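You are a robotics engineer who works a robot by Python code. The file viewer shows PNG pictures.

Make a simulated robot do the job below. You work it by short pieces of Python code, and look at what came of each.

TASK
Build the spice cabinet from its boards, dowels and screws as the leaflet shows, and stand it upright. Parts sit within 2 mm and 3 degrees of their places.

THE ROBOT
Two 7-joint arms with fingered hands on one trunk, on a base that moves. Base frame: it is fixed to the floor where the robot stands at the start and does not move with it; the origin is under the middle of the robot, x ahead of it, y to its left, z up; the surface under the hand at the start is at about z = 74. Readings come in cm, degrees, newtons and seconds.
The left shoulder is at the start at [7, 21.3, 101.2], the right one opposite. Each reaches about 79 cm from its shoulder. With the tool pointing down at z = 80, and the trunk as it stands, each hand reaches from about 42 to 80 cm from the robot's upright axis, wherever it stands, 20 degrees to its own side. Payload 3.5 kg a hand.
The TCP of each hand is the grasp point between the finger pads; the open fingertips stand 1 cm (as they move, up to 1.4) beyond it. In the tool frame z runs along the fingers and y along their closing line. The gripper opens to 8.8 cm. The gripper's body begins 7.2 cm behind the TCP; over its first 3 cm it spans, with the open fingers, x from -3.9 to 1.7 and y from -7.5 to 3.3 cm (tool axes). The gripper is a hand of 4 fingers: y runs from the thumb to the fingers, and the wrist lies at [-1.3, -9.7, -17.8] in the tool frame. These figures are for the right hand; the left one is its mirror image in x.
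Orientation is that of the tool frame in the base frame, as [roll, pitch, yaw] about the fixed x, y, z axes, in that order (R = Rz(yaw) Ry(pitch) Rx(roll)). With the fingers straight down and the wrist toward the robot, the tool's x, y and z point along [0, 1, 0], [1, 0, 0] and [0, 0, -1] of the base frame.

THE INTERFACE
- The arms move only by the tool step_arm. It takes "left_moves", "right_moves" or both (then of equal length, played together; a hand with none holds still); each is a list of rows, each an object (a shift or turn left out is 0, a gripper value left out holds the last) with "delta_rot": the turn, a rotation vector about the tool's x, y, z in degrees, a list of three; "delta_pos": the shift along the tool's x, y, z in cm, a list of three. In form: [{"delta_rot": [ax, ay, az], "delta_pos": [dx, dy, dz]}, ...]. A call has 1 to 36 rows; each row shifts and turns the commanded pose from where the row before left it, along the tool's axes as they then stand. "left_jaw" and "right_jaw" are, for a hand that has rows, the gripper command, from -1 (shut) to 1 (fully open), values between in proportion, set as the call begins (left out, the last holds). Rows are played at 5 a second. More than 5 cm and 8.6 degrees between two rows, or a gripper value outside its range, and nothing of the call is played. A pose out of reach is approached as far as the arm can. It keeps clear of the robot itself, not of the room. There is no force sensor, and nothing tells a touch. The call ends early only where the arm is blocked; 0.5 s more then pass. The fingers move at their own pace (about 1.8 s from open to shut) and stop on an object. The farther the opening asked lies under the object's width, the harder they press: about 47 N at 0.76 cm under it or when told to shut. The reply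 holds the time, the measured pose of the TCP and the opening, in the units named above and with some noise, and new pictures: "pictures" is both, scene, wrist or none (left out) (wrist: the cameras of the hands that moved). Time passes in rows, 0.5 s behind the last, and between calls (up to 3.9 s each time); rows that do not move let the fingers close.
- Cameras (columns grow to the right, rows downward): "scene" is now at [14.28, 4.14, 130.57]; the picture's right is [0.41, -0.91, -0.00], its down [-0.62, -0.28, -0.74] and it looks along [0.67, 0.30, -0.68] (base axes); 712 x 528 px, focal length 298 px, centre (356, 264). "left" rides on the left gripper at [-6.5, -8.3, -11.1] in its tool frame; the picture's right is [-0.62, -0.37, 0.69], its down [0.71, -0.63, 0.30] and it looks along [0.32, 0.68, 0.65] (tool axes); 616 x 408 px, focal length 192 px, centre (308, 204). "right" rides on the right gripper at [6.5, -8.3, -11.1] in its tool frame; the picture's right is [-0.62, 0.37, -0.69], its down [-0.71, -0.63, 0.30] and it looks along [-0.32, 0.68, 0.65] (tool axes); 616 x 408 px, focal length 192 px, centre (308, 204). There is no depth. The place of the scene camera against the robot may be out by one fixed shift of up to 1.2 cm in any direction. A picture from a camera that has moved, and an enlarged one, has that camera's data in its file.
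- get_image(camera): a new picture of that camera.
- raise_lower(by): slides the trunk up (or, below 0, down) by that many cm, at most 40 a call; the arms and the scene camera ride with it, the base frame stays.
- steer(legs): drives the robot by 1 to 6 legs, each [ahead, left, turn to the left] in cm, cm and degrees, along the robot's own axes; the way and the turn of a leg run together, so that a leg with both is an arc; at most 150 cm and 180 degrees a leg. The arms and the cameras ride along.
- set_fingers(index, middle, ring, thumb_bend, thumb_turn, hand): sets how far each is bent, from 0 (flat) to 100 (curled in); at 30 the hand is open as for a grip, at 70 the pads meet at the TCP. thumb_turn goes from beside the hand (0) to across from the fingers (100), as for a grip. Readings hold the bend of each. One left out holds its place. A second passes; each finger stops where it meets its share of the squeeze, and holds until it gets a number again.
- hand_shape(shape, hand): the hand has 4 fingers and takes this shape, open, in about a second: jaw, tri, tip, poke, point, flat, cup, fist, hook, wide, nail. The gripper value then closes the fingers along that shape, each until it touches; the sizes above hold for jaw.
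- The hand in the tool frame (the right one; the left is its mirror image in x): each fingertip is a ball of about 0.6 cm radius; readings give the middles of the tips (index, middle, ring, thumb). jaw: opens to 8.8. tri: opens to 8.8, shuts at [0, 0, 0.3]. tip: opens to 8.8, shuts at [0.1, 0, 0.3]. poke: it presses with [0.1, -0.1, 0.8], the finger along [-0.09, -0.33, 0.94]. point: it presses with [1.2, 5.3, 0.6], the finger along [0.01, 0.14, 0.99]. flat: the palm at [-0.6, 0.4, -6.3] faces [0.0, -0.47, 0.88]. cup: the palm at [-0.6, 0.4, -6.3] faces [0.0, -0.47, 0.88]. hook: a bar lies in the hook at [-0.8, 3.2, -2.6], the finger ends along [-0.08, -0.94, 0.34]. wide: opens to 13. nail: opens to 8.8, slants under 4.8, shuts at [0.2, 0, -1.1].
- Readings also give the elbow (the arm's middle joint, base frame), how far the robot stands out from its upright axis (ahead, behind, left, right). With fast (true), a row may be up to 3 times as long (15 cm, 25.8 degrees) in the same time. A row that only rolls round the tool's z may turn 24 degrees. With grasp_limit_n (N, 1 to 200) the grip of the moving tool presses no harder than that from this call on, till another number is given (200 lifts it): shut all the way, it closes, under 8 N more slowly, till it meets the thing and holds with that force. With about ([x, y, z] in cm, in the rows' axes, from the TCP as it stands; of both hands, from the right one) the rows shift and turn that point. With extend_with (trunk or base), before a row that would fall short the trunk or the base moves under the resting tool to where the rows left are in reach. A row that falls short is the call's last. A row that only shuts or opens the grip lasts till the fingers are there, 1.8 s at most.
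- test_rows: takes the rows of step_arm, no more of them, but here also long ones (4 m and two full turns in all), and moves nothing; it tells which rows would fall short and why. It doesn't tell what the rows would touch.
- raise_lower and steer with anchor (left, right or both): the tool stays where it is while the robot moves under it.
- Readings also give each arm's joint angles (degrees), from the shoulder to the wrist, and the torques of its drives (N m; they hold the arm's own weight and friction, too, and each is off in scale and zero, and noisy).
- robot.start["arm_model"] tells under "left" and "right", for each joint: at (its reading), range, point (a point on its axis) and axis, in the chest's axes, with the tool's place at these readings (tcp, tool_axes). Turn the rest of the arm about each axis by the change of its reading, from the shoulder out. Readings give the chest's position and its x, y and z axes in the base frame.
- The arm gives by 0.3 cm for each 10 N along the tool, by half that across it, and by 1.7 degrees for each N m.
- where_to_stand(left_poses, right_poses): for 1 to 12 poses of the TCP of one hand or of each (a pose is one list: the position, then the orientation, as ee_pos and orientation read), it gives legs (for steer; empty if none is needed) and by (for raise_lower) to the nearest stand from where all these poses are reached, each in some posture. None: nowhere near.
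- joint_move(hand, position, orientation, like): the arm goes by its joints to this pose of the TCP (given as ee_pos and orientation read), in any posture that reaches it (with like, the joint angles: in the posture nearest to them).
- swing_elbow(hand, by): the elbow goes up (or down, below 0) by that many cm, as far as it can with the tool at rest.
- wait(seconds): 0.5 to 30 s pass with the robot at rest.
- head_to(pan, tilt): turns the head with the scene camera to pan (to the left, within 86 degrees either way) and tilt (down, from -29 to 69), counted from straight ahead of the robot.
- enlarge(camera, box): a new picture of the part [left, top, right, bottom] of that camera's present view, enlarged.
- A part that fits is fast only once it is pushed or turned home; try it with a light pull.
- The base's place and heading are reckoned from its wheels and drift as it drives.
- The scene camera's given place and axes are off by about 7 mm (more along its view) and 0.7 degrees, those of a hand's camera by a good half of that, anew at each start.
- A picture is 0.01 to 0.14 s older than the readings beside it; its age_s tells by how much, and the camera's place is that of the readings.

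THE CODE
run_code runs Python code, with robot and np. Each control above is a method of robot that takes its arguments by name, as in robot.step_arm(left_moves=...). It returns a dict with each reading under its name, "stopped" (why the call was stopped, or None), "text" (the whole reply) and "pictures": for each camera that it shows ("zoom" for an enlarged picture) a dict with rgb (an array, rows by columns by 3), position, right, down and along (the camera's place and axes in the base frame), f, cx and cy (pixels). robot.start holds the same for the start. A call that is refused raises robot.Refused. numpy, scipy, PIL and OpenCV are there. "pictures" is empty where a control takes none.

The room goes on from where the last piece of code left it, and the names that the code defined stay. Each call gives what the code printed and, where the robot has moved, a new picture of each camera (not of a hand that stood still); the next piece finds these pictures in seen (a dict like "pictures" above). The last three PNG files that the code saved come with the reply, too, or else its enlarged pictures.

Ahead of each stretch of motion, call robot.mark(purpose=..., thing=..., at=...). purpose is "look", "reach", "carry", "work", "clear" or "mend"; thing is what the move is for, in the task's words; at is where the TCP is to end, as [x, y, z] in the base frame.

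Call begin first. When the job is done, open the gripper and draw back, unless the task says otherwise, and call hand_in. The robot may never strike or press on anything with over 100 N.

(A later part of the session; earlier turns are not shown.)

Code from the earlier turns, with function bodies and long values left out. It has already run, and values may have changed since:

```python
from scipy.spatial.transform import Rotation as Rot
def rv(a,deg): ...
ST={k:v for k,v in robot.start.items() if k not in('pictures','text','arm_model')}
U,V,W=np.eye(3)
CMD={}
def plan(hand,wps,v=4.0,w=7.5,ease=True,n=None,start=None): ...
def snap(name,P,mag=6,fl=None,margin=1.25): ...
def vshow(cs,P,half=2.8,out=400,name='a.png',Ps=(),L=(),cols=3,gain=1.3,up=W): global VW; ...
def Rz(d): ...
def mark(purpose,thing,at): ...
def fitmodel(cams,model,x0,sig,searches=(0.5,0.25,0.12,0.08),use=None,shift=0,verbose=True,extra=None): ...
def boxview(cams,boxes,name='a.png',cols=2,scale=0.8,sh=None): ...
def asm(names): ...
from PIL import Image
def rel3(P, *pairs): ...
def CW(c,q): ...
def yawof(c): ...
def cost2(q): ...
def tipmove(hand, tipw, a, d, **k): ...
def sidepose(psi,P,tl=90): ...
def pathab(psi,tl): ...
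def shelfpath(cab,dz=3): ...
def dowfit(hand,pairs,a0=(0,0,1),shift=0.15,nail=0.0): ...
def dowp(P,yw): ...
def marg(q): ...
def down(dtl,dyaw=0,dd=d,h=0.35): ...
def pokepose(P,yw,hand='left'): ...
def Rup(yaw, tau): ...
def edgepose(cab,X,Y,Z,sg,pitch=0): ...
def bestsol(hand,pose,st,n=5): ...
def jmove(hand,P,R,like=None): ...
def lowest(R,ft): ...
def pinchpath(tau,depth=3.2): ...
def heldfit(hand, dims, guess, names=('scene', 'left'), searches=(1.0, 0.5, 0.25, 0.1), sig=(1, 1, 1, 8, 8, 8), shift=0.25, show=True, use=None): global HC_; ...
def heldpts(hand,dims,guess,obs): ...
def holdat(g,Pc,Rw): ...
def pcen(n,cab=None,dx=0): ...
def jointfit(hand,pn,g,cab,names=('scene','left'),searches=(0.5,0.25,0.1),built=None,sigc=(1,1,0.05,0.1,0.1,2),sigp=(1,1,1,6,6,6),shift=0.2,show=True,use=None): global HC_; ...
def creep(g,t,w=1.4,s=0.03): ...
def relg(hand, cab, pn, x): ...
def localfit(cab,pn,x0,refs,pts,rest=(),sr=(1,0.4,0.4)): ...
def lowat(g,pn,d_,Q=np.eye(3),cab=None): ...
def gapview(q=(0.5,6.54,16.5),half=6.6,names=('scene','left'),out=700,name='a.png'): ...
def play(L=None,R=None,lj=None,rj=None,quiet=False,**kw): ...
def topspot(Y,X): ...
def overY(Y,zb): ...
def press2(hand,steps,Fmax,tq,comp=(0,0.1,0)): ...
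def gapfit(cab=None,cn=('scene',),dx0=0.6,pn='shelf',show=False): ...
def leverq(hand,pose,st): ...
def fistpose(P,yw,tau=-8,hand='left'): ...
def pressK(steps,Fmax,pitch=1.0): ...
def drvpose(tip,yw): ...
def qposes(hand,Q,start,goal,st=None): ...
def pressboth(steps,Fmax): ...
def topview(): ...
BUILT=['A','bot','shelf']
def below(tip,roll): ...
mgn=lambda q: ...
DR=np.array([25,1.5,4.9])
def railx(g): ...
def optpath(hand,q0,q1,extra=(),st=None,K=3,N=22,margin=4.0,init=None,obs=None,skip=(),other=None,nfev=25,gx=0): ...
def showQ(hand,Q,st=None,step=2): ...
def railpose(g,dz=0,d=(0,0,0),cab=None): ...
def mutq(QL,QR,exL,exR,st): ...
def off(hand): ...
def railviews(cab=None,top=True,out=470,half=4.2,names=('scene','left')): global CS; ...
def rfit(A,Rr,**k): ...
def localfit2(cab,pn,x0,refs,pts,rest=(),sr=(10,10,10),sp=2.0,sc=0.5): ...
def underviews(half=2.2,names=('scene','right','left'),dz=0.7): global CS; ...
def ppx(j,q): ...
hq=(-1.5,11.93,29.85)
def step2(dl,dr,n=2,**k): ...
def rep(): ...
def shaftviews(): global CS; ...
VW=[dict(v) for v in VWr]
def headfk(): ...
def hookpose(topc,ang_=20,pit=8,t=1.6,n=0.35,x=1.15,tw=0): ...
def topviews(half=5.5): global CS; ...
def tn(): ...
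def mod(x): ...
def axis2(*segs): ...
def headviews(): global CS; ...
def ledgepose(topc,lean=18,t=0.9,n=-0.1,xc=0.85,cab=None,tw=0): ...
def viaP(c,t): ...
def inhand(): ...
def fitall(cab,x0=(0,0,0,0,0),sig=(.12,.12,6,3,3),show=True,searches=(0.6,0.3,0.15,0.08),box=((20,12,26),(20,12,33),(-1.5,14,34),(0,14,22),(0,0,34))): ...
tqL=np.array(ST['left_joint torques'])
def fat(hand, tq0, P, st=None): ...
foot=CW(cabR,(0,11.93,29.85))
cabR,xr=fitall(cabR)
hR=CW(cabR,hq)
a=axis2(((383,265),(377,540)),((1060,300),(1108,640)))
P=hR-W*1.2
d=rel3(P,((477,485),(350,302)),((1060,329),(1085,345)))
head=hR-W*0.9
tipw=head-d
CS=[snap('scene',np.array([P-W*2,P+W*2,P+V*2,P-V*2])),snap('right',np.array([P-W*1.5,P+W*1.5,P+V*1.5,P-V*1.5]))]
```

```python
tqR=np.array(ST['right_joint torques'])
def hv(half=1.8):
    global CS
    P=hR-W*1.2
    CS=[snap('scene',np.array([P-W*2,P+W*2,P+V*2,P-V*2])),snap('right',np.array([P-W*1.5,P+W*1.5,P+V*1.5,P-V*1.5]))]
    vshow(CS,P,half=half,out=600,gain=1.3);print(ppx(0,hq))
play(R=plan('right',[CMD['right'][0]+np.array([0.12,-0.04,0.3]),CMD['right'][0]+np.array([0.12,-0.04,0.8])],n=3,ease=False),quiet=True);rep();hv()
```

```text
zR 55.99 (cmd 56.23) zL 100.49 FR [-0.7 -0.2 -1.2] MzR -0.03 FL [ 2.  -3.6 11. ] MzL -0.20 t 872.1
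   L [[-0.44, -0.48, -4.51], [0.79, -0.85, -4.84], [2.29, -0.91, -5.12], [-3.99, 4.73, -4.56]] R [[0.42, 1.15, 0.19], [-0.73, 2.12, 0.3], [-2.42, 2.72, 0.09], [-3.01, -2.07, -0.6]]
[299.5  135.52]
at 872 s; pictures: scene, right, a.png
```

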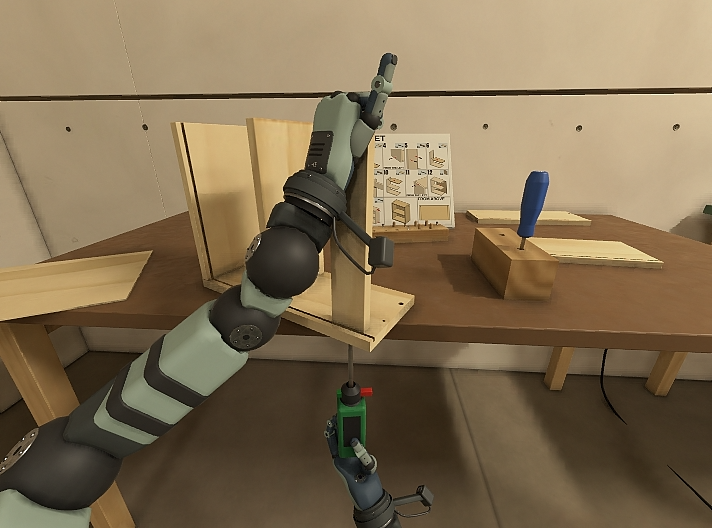

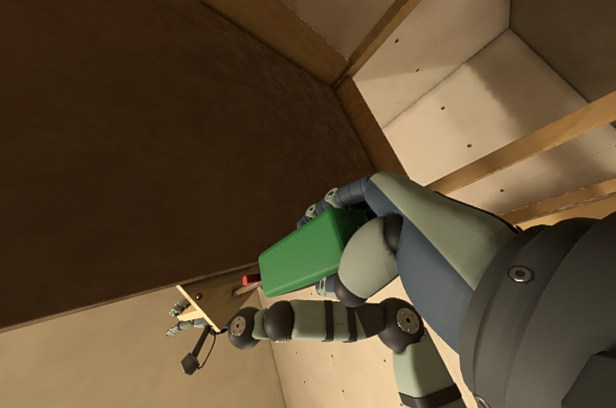

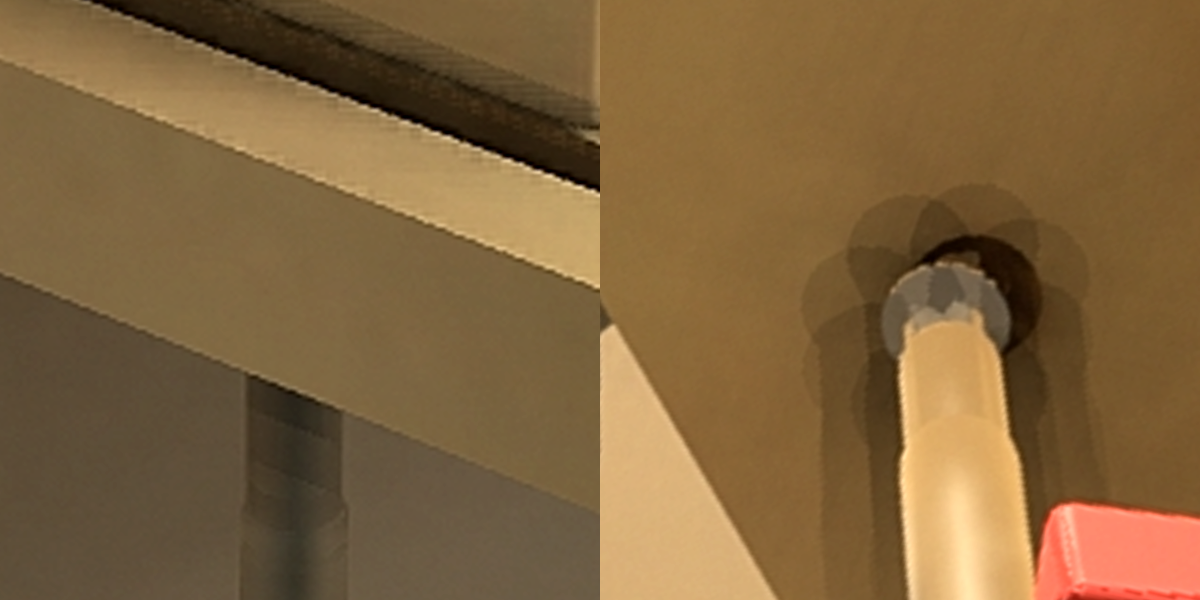

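```python
play(L=plan('left',[CMD['left'][0]-W*0.25],n=3,ease=False),R=plan('right',[CMD['right'][0]+np.array([0.08,0,0.7])],n=3,ease=False),quiet=True);rep();hv()
```

```text
zR 56.33 (cmd 56.93) zL 100.47 FR [ -2.2  -2.5 -15.5] MzR -0.39 FL [ 4.2 -4.5 17.4] MzL 0.15 t 873.4
   L [[-0.44, -0.48, -4.51], [0.84, -1.07, -4.95], [2.54, -0.83, -5.19], [-3.88, 4.65, -4.32]] R [[0.42, 1.03, 0.09], [-0.7, 2.16, 0.35], [-2.42, 2.72, 0.09], [-3.18, -2.05, -0.7]]
[299.5  135.62]
at 874 s; pictures: scene, a.png
```

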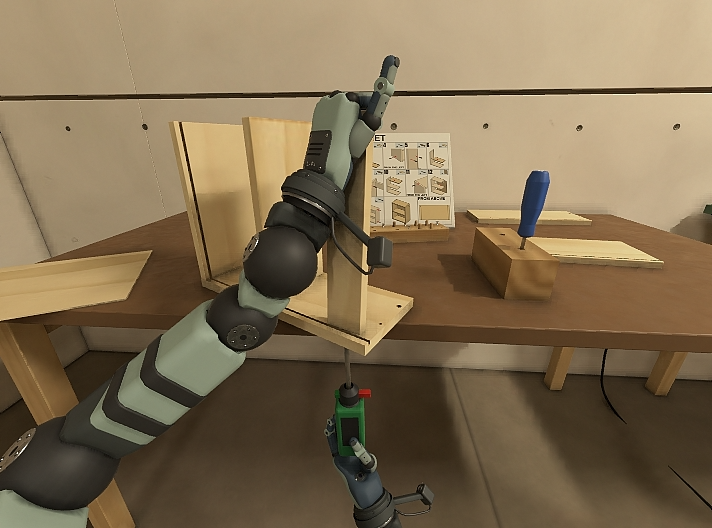

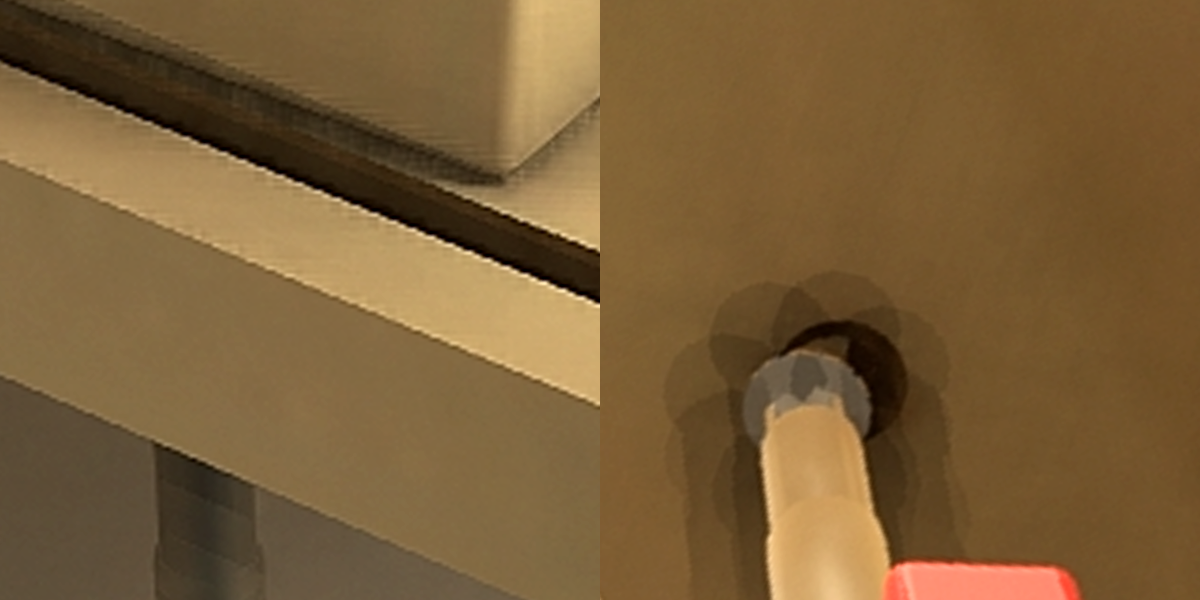

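```python
print(fat('left',tqL,foot))
cabR,xr=fitall((cabR[0]+np.array([-0.4,0.3,0]),Rz(-0.8)@cabR[1]),searches=(0.9,0.6,0.3,0.15,0.08));hR=CW(cabR,hq);foot=CW(cabR,(0,11.93,29.85))
import shutil;shutil.copy('a.png','b.png');headviews()
```

```text
(array([-0.72, -1.07, 15.18]), array([ 0.77, -0.25, -0.49, -0.33,  0.29,  0.05, -0.09]))
fit [72.48 33.85 75.66 -0.01  0.08 -0.58  0.01  0.01  2.78 -0.46 -2.18] n 738 inl 674 edges 41 sd [0.02 0.02 0.02 0.03 0.07 0.04 0.02 0.02 0.39 0.38 0.64] shift 
yaw -28.26 foot [47.84 13.21 75.71] rail [ 0.01  0.01  2.78 -0.46 -2.18]
at 874 s; pictures: b.png, a.png
```

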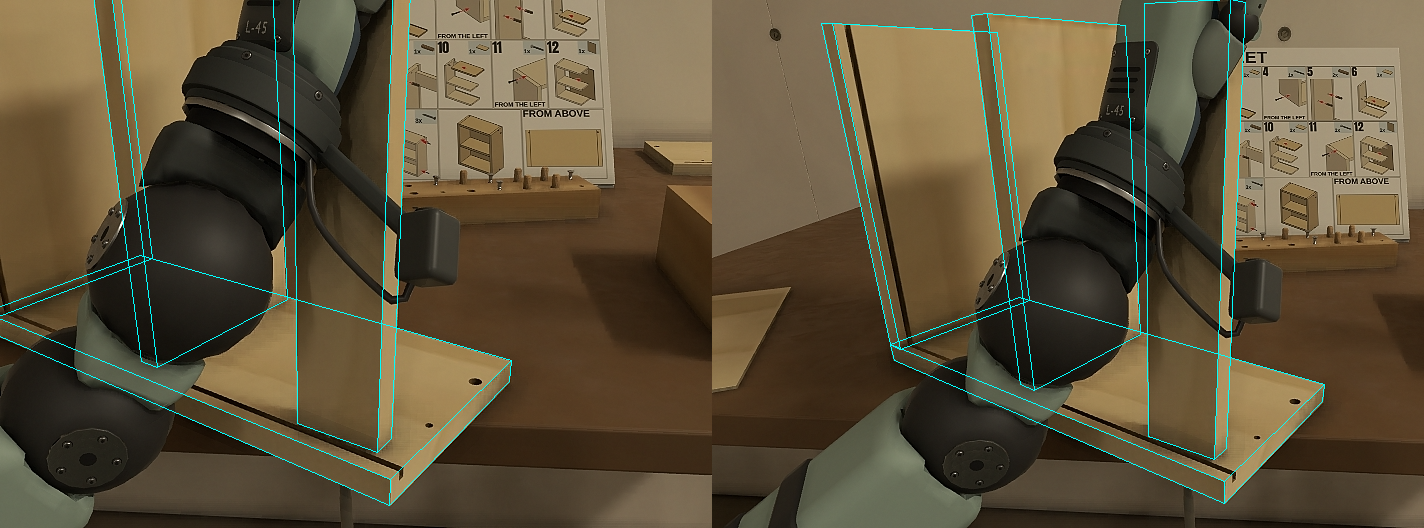

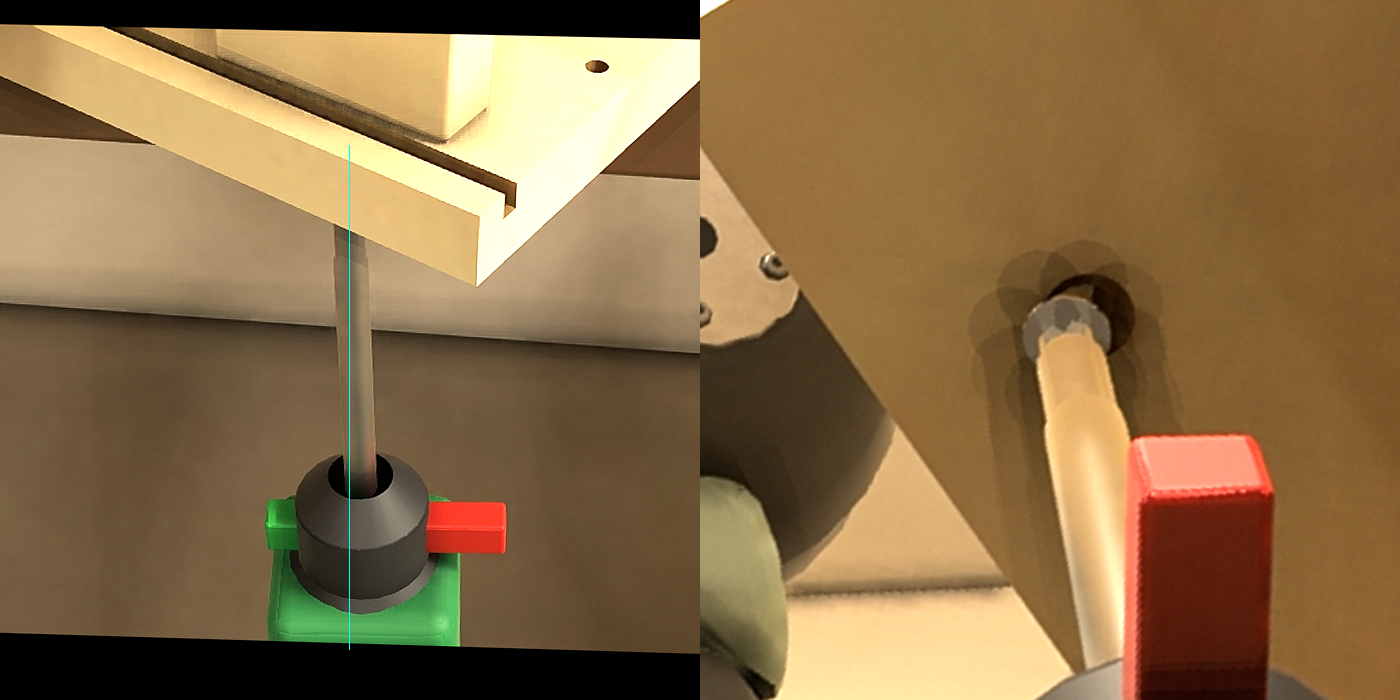

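```python
Yc=cabR[1][:,1];Zc=cabR[1][:,2]
top=foot+W*25-Yc*0.95
p,R=CMD['left'];Q2=rv(Zc,3.5)@rv(W,-3.5);p2=top+Q2@(p-top)+Yc*0.3
play(L=plan('left',[(p2,Q2@R)],n=4))
print(fat('left',tqL,foot));rep()
cabR,xr=fitall(cabR,searches=(0.9,0.6,0.3,0.15,0.08));hR=CW(cabR,hq);foot=CW(cabR,(0,11.93,29.85))
shutil.copy('a.png','b.png');headviews()
```

```text
left at [ 52.5    8.68 100.87] dev [-0.58 -0.13  0.54] rot [0.8 0.4 0.3] open 5.05 q [94, 18, 123, 91, -21, 18, -109]
(array([ 0.12, -2.35, 15.39]), array([ 0.45, -0.3 , -0.12, -0.03,  0.31, -0.12, -0.22]))
zR 56.35 (cmd 56.93) zL 100.87 FR [  0.5  -0.7 -11.7] MzR -0.54 FL [ 3.4 -4.7 16.9] MzL 0.18 t 875.0
   L [[-0.65, -0.47, -4.62], [0.8, -0.88, -4.85], [2.41, -0.92, -5.18], [-3.7, 5.18, -5.37]] R [[0.69, 0.81, 0.05], [-0.61, 2.04, 0.32], [-2.43, 2.7, 0.0], [-3.11, -2.0, -0.78]]
fit [72.5  33.87 75.66  0.01 -0.02  0.36 -0.22 -0.16 -1.97 -0.55 -1.28] n 732 inl 673 edges 39 sd [0.02 0.02 0.02 0.03 0.07 0.04 0.03 0.03 0.36 0.42 0.66] shift 
yaw -27.89 foot [47.99 13.06 75.71] rail [-0.22 -0.16 -1.97 -0.55 -1.28]
at 875 s; pictures: scene, left, b.png, a.png
```

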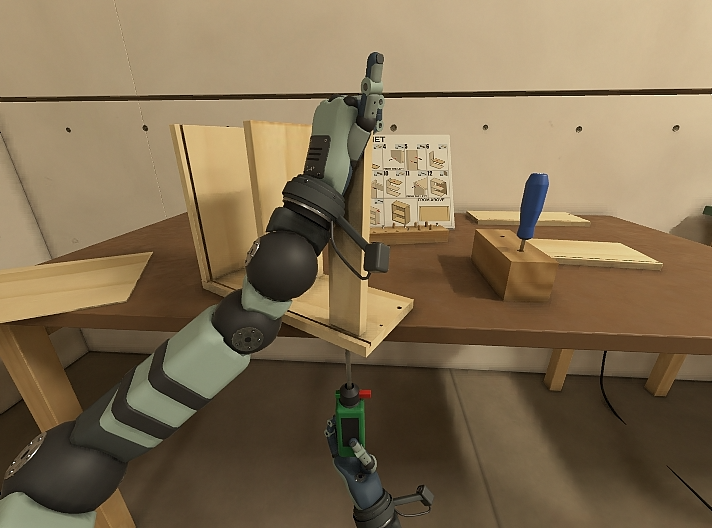

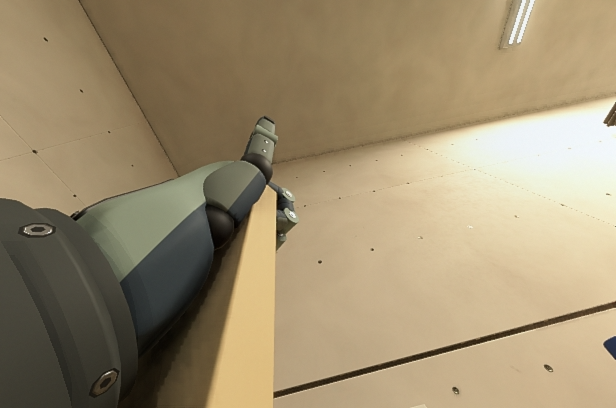

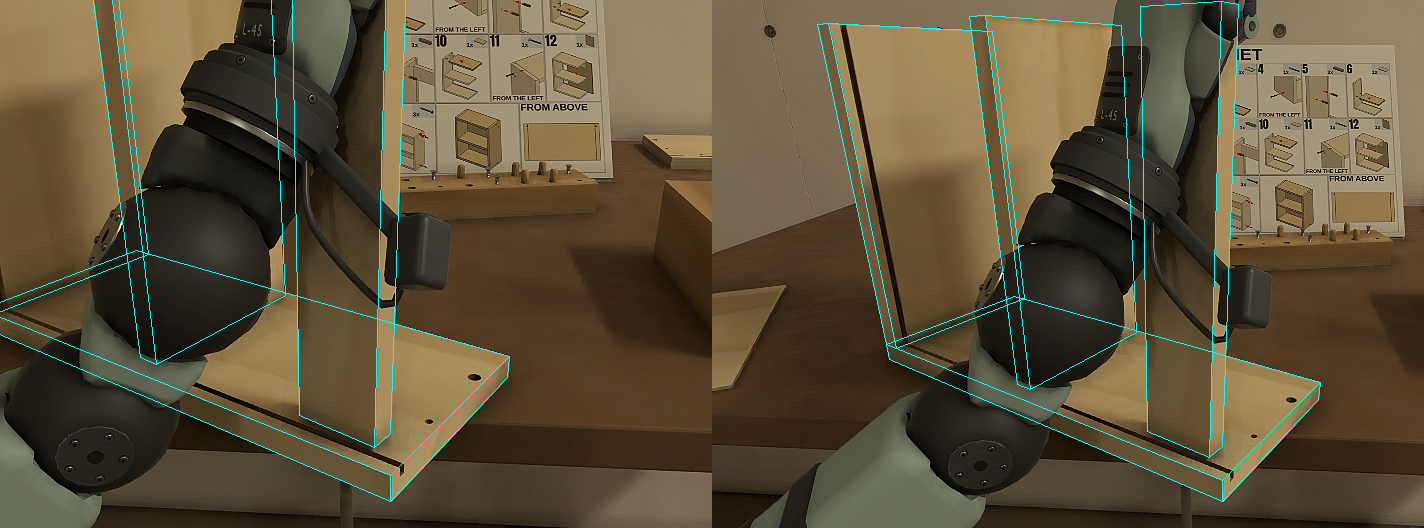

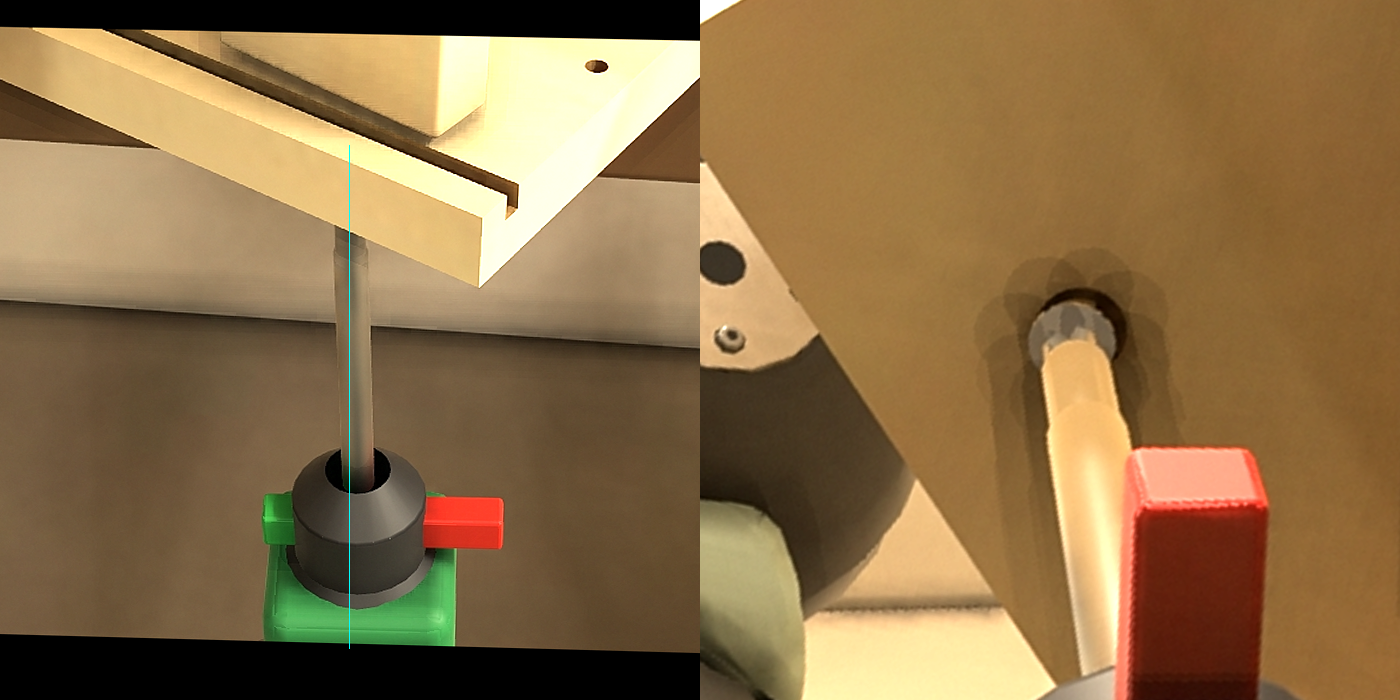

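```python
def chk():
    global cabR,xr,hR,foot,Yc,Zc
    print(fat('left',tqL,foot)[0].round(1))
    cabR,xr=fitall(cabR,searches=(0.9,0.6,0.3,0.15,0.08),show=False);hR=CW(cabR,hq);foot=CW(cabR,(0,11.93,29.85));Yc=cabR[1][:,1];Zc=cabR[1][:,2];headviews()
play(L=plan('left',[CMD['left'][0]-W*0.4],n=3,ease=False),R=plan('right',[CMD['right'][0]+np.array([-0.15,0.15,0.7])],n=3,ease=False),quiet=True);rep();chk()
```

```text
zR 56.61 (cmd 57.63) zL 100.77 FR [  0.3  -2.7 -23. ] MzR -0.39 FL [ 5.7 -5.8 26.6] MzL 0.29 t 876.1
   L [[-0.61, -0.54, -4.51], [0.81, -0.74, -4.8], [2.23, -0.8, -5.18], [-3.72, 5.16, -5.22]] R [[0.69, 0.81, 0.05], [-0.61, 2.04, 0.32], [-2.43, 2.7, 0.0], [-3.11, -2.0, -0.78]]
[ 0.9 -1.4 25. ]
fit [72.48 33.83 75.66 -0.01 -0.04 -0.58  0.22  0.05 -0.66  0.3  -3.34] n 739 inl 679 edges 40 sd [0.02 0.01 0.02 0.03 0.07 0.04 0.03 0.03 0.37 0.39 0.63] shift 
yaw -28.48 foot [47.76 13.28 75.7 ] rail [ 0.22  0.05 -0.66  0.3  -3.34]
at 880 s; pictures: scene, right, a.png
```

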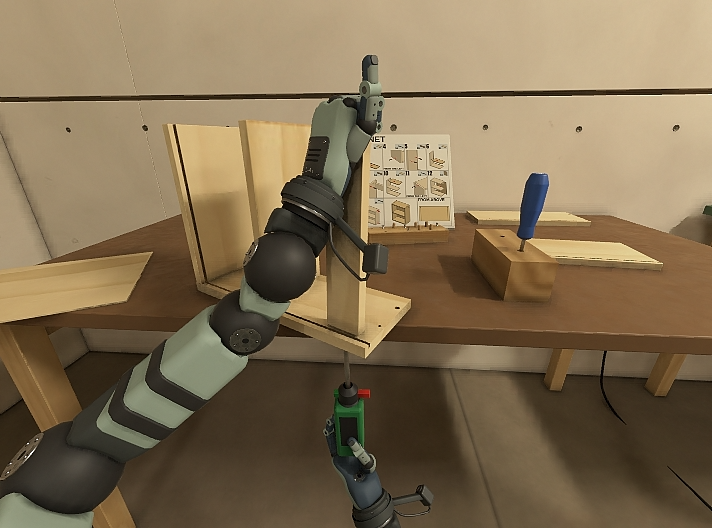

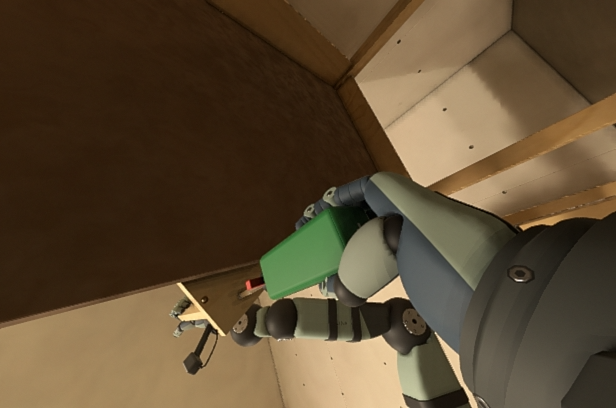

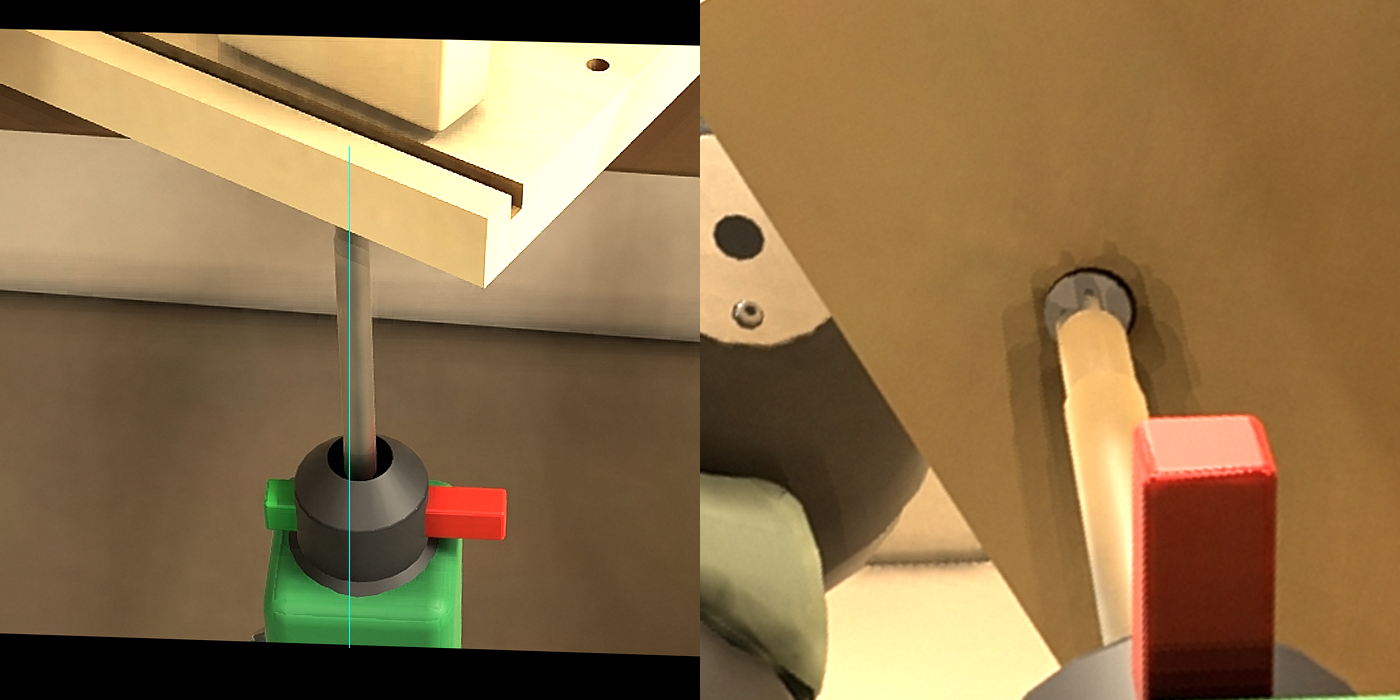

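```python
top=foot+W*25-Yc*1.2
p,R=CMD['left'];Q2=rv(Zc,3.0)@rv(W,-0.8);p2=top+Q2@(p-top)+Yc*1.05
play(L=plan('left',[(p2,Q2@R)],n=4),quiet=True);rep();chk()
```

```text
zR 56.83 (cmd 57.63) zL 100.89 FR [  1.5  -1.6 -17.7] MzR -0.47 FL [ 3.9 -5.7 22.7] MzL 0.37 t 881.8
   L [[-0.42, -0.42, -4.54], [0.93, -0.42, -4.71], [2.06, -0.72, -5.17], [-3.22, 5.26, -5.58]] R [[0.69, 0.81, 0.05], [-0.61, 2.04, 0.32], [-2.43, 2.7, 0.0], [-3.11, -1.9, -0.76]]
[-3.3  0.6 20.2]
fit [71.76 34.61 75.68  0.01 -0.02  2.13  0.2   0.1  -3.86  1.14 -1.26] n 737 inl 664 edges 42 sd [0.02 0.02 0.02 0.03 0.08 0.04 0.03 0.03 0.41 0.52 0.8 ] shift 
yaw -26.34 foot [47.82 13.15 75.7 ] rail [ 0.2   0.1  -3.86  1.14 -1.26]
at 882 s; pictures: scene, left, a.png
```

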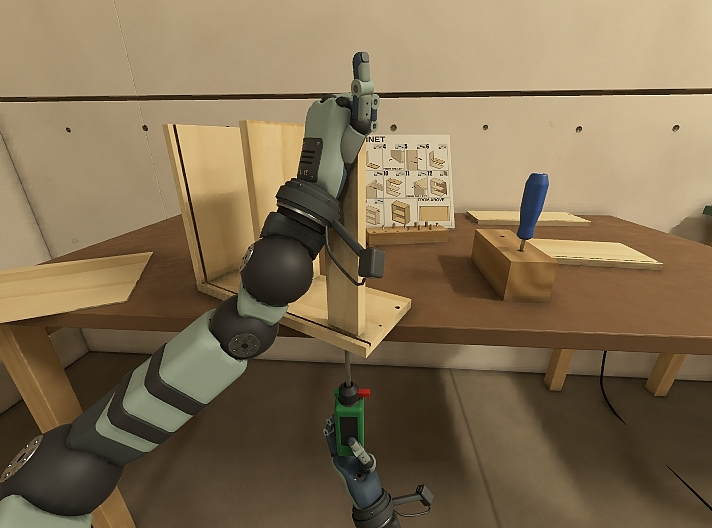

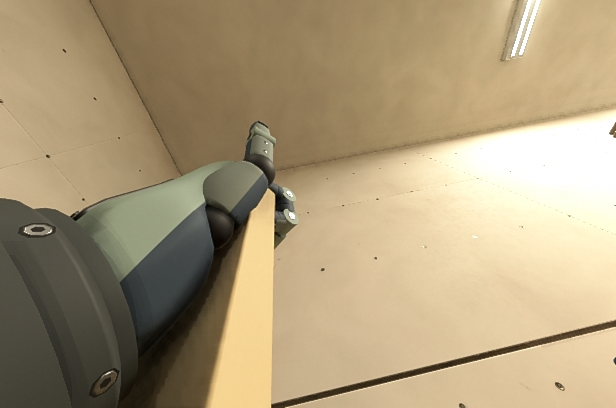

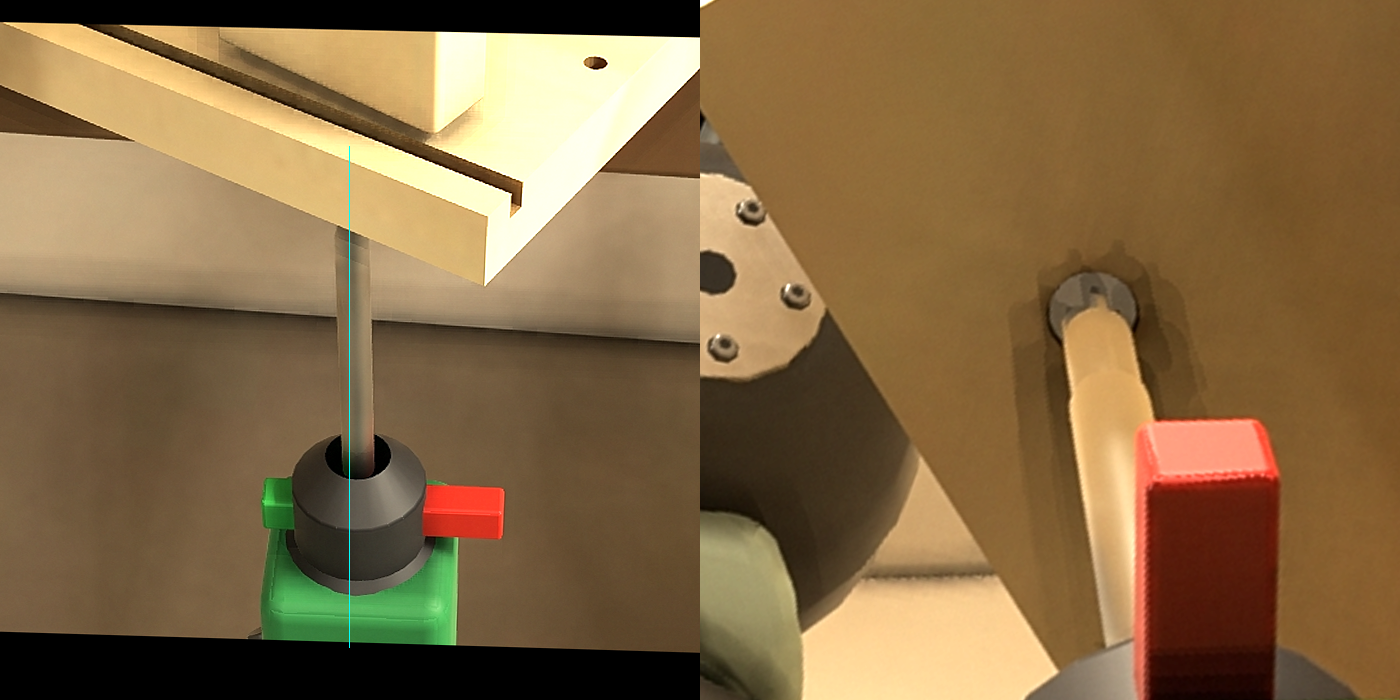

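```python
c0=(np.array([72.48,33.83,75.66]),Rz(-2.14)@cabR[1])
cabR,xr=fitall(c0,x0=(0.1,0,-1,0,-1),searches=(0.3,0.15,0.08));hR=CW(cabR,hq);foot=CW(cabR,(0,11.93,29.85));Yc=cabR[1][:,1];Zc=cabR[1][:,2]
shutil.copy('a.png','b.png')
c=snap('scene',CW(cabR,[(0,10,26),(0,14,34),(3,12,27),(-1.5,14,34),(0,8,34)]),margin=1.1)
Image.fromarray(c['rgb']).resize((1424,1056),Image.LANCZOS).save('a.png')
```

```text
fit [72.43 33.92 75.71 -0.34 -0.22 -0.05  0.08  0.34 -1.78  1.31 -2.09] n 589 inl 383 edges 38 sd [0.02 0.03 0.02 0.04 0.09 0.07 0.03 0.03 0.41 0.42 0.6 ] shift 
yaw -28.53 foot [47.69 13.39 75.75] rail [ 0.08  0.34 -1.78  1.31 -2.09]
at 882 s; pictures: b.png, a.png
```

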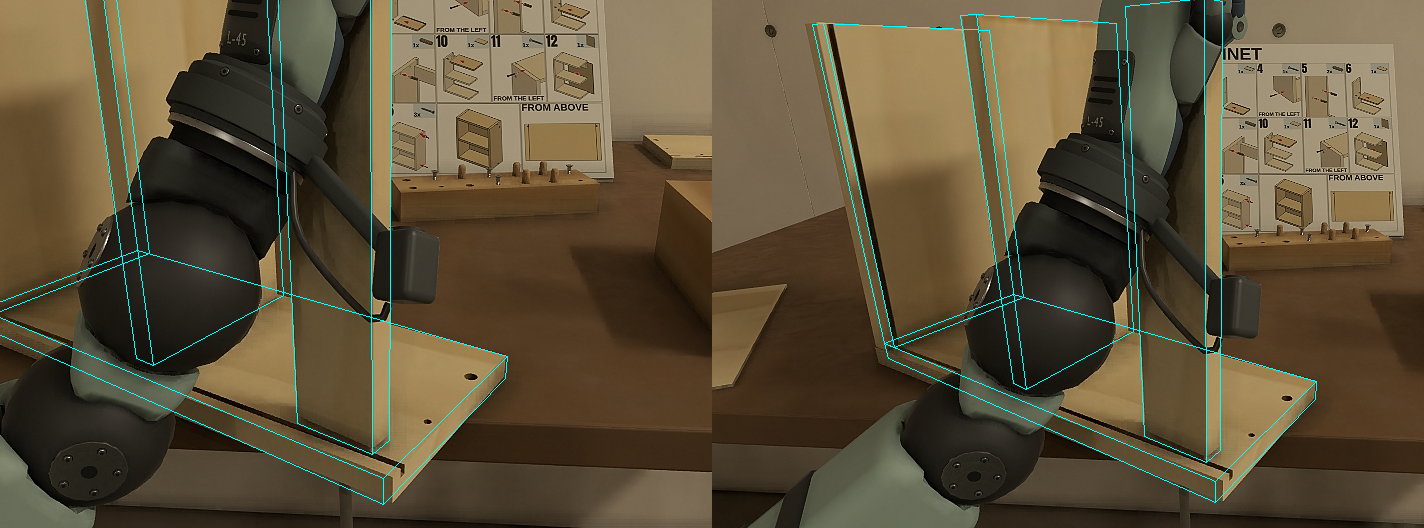

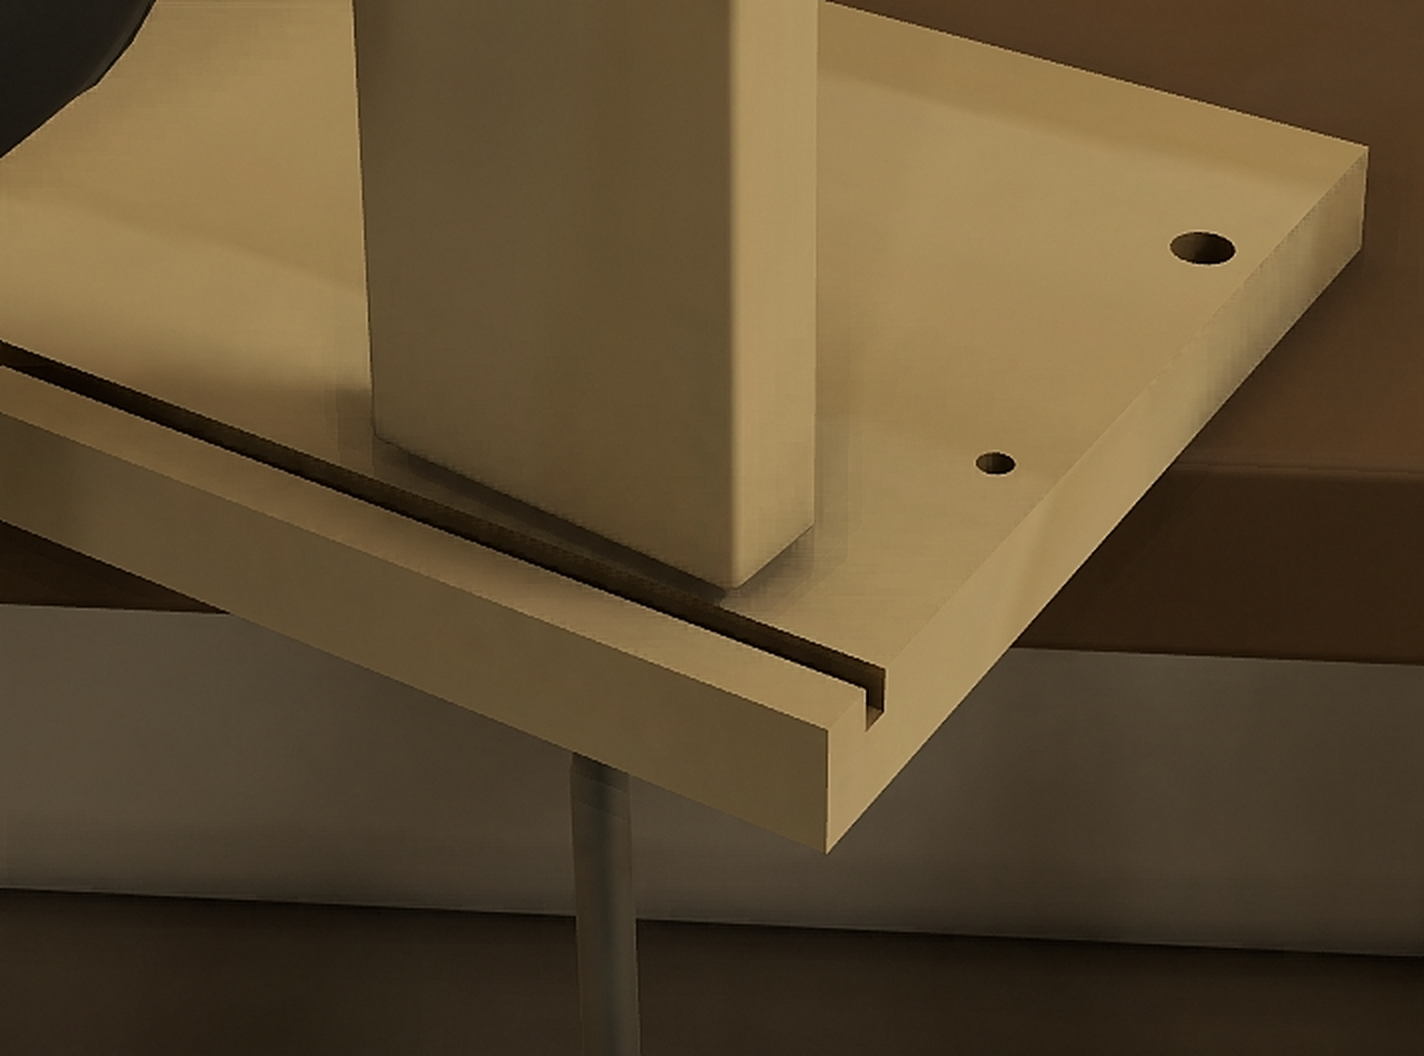

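```python
def fitgap(cab,x0=(0,0,0,0,0,0.1),show=True,searches=(0.4,0.2,0.1,0.05)):
    ma_=asm(BUILT);ma_.R0=cab[1]
    cs=[snap('scene',CW(cab,[(0,10,26),(0,14,34),(3,12,27),(-1.5,14,34),(0,8,34)]),margin=1.1),snap('scene',CW(cab,((20,12,26),(25,12,33),(-1.5,14,34),(0,14,22),(0,0,34))),margin=1.1),snap('scene',CW(cab,[(25,14,0),(25,0,16),(-1.5,14,0),(-1.5,14,34),(0,0,34)]),margin=1.1)]
    def mod(x):
        o,R=x[:3],Rot.from_rotvec(np.radians(x[3:6])).as_matrix()@cab[1];Q=R@Rot.from_rotvec(np.radians(x[8:11])).as_matrix();ft=o+R@np.array([x[11],11.93+x[6],29.85+x[7]])
        return ma_(x[:6])+[(ft-Q@np.array([0,0.75,2.45]),Q,DR)]
    x=fitmodel(cs,mod,np.r_[cab[0],0,0,0,x0],np.r_[1,1,.3,.2,.2,2,.3,.3,6,3,3,.3],searches)
    if show: boxview(cs[:2],mod(x),scale=1)
    c=(x[:3],Rot.from_rotvec(np.radians(x[3:6])).as_matrix()@cab[1]);print('yaw %.2f'%yawof(c),'foot',CW(c,(0,11.93,29.85)),'rail Y,Z,twist,roll,tilt,gap',x[6:]);return c,x[6:]
c0=(np.array([71.76,34.61,75.68]),Rz(2.14)@c0[1])
cabR,xr=fitgap(c0,(0.2,0.1,-3.5,1,-1,0.15));hR=CW(cabR,hq);foot=CW(cabR,(0,11.93,29.85));Yc=cabR[1][:,1];Zc=cabR[1][:,2]
```

```text
fit [71.76 34.62 75.68  0.03 -0.01  0.04 -0.03 -0.05 -3.97  0.04  0.47  0.26] n 1026 inl 920 edges 62 sd [0.01 0.01 0.01 0.03 0.05 0.03 0.13 0.09 0.37 0.42 0.62 0.11] shift 
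yaw -26.31 foot [47.83 13.14 75.69] rail Y,Z,twist,roll,tilt,gap [-0.03 -0.05 -3.97  0.04  0.47  0.26]
at 882 s; pictures: a.png
```

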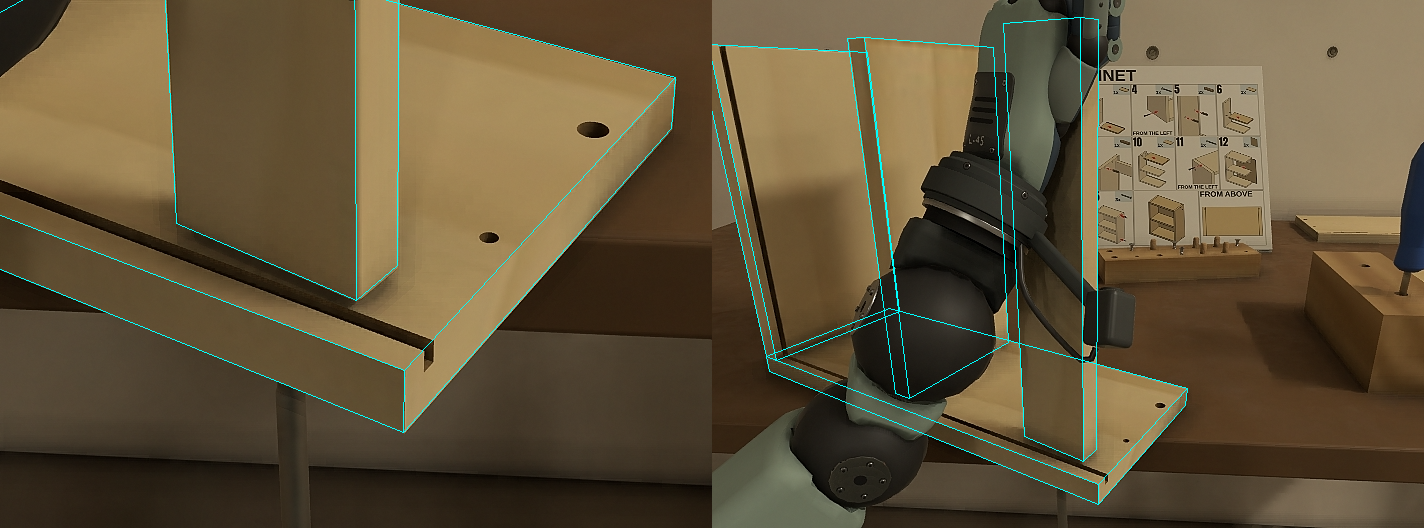

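```python
def chk():
    global cabR,xr,hR,foot,Yc,Zc
    robot.wait(seconds=0.5) if False else None
    cabR,xr=fitgap(cabR,xr,searches=(0.9,0.5,0.25,0.1,0.05));hR=CW(cabR,hq);foot=CW(cabR,(0,11.93,29.85));Yc=cabR[1][:,1];Zc=cabR[1][:,2];shutil.copy('a.png','b.png');hv()
top=foot+W*25;p,R=CMD['left'];Q2=rv(W,2.0);p2=top+Q2@(p-top)-W*0.45
play(L=plan('left',[(p2,Q2@R)],n=3,ease=False),R=plan('right',[CMD['right'][0]+np.array([-0.2,0.1,0.7])],n=3,ease=False),quiet=True);rep();print(fat('left',tqL,foot)[0].round(1));chk()
```

```text
zR 57.00 (cmd 58.33) zL 100.66 FR [  1.2  -2.9 -30. ] MzR -0.62 FL [ 5.9 -6.9 32.6] MzL 0.48 t 883.0
   L [[-0.51, -0.44, -4.49], [0.94, -0.35, -4.77], [2.06, -0.72, -5.17], [-2.92, 5.44, -5.73]] R [[0.69, 0.81, 0.05], [-0.61, 2.04, 0.32], [-2.42, 2.53, -0.02], [-3.24, -1.86, -0.75]]
[-1.2 -0.7 29.7]
fit [71.66 34.6  75.67 -0.19  0.12 -0.65 -0.01 -0.05 -1.82 -0.28  0.06  0.06] n 959 inl 796 edges 61 sd [0.02 0.01 0.01 0.03 0.06 0.04 0.14 0.1  0.41 0.5  0.75 0.11] shift 
yaw -26.96 foot [47.5 13.4 75.8] rail Y,Z,twist,roll,tilt,gap [-0.01 -0.05 -1.82 -0.28  0.06  0.06]
[299.5 137.7]
at 884 s; pictures: scene, b.png, a.png
```

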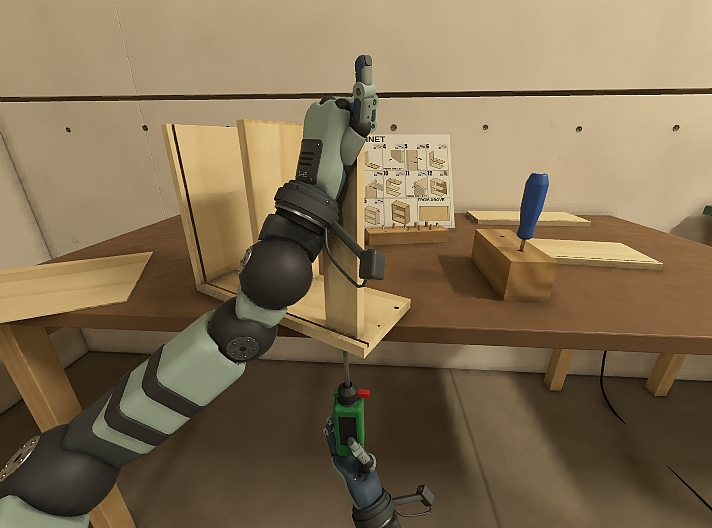

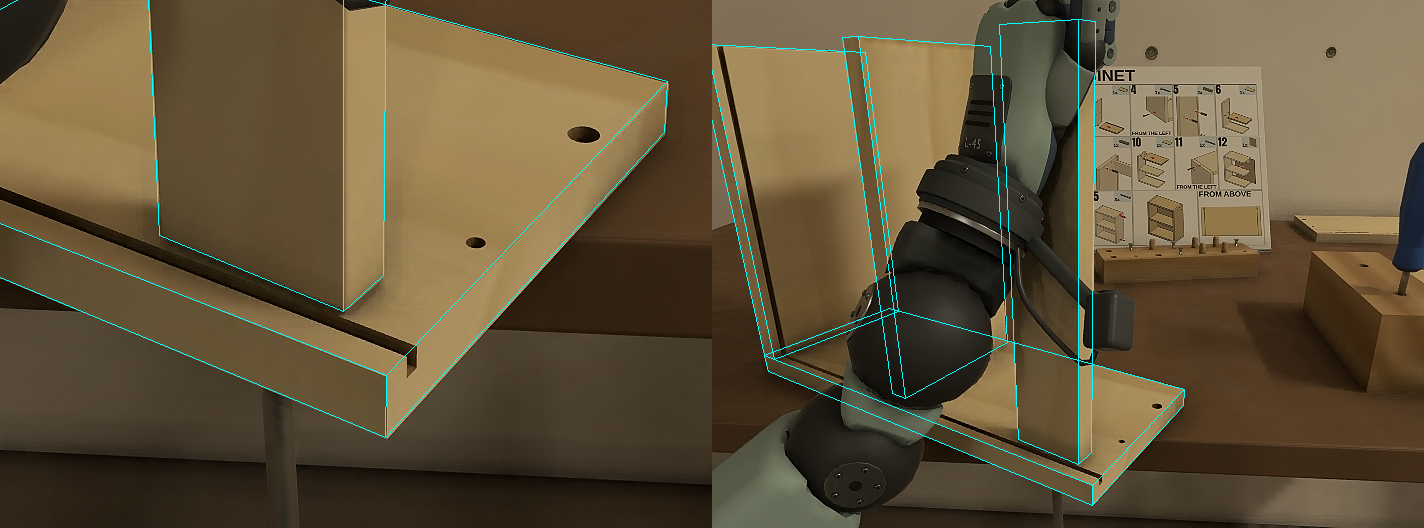

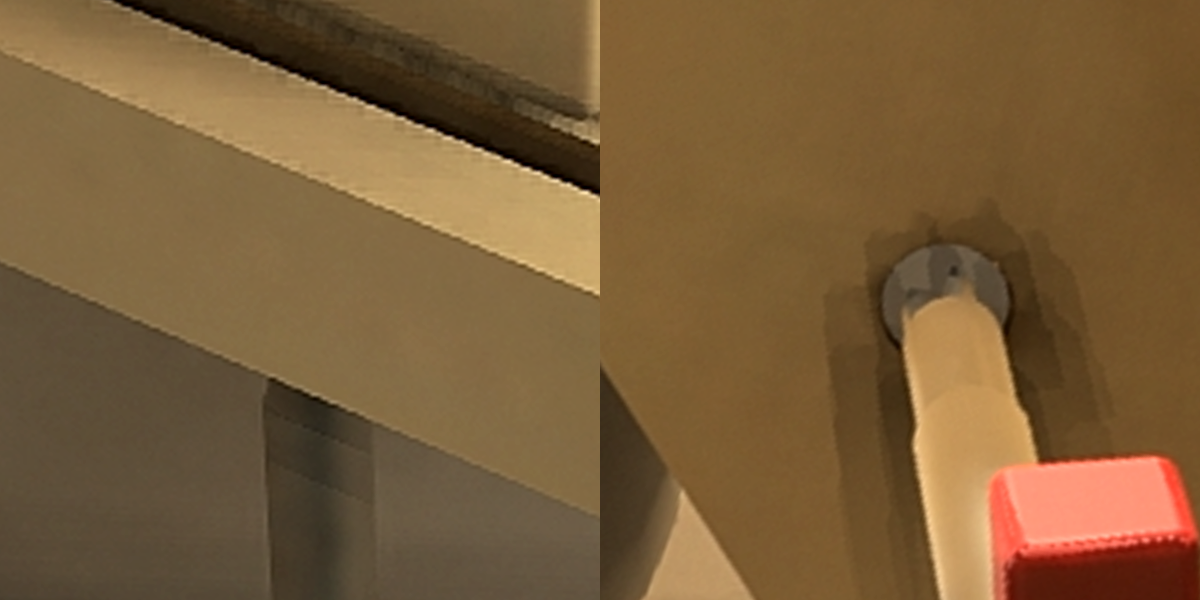

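```python
top=foot+W*25;p,R=CMD['left'];Q2=rv(W,1.0);p2=top+Q2@(p-top)-W*0.35
play(L=plan('left',[(p2,Q2@R)],n=3,ease=False)+[(p2,Q2@R)]*2,R=plan('right',[CMD['right'][0]+np.array([-0.1,0.1,0.45])],n=3,ease=False)+[(CMD['right'][0]+np.array([-0.1,0.1,0.45]),CMD['right'][1])]*2,quiet=True);rep();print(fat('left',tqL,foot)[0].round(1));chk()
```

```text
zR 57.06 (cmd 58.78) zL 100.68 FR [  2.7  -2.9 -35.4] MzR -0.87 FL [ 4.6 -7.  37.4] MzL 0.12 t 885.4
   L [[-0.41, -0.56, -4.6], [0.95, -0.89, -4.94], [2.12, -0.9, -5.22], [-3.2, 5.24, -5.58]] R [[0.59, 0.78, 0.0], [-0.61, 2.04, 0.32], [-2.42, 2.53, -0.02], [-3.2, -1.93, -0.97]]
[-2.9 -0.2 36.4]
fit [71.52 34.79 75.67 -0.    0.05  0.16  0.01 -0.02 -0.55 -0.04 -0.16  0.01] n 1004 inl 912 edges 60 sd [0.01 0.01 0.01 0.03 0.05 0.03 0.13 0.09 0.4  0.51 0.78 0.11] shift 
yaw -26.79 foot [47.42 13.52 75.82] rail Y,Z,twist,roll,tilt,gap [ 0.01 -0.02 -0.55 -0.04 -0.16  0.01]
[299.5  137.75]
at 885 s; pictures: scene, b.png, a.png
```

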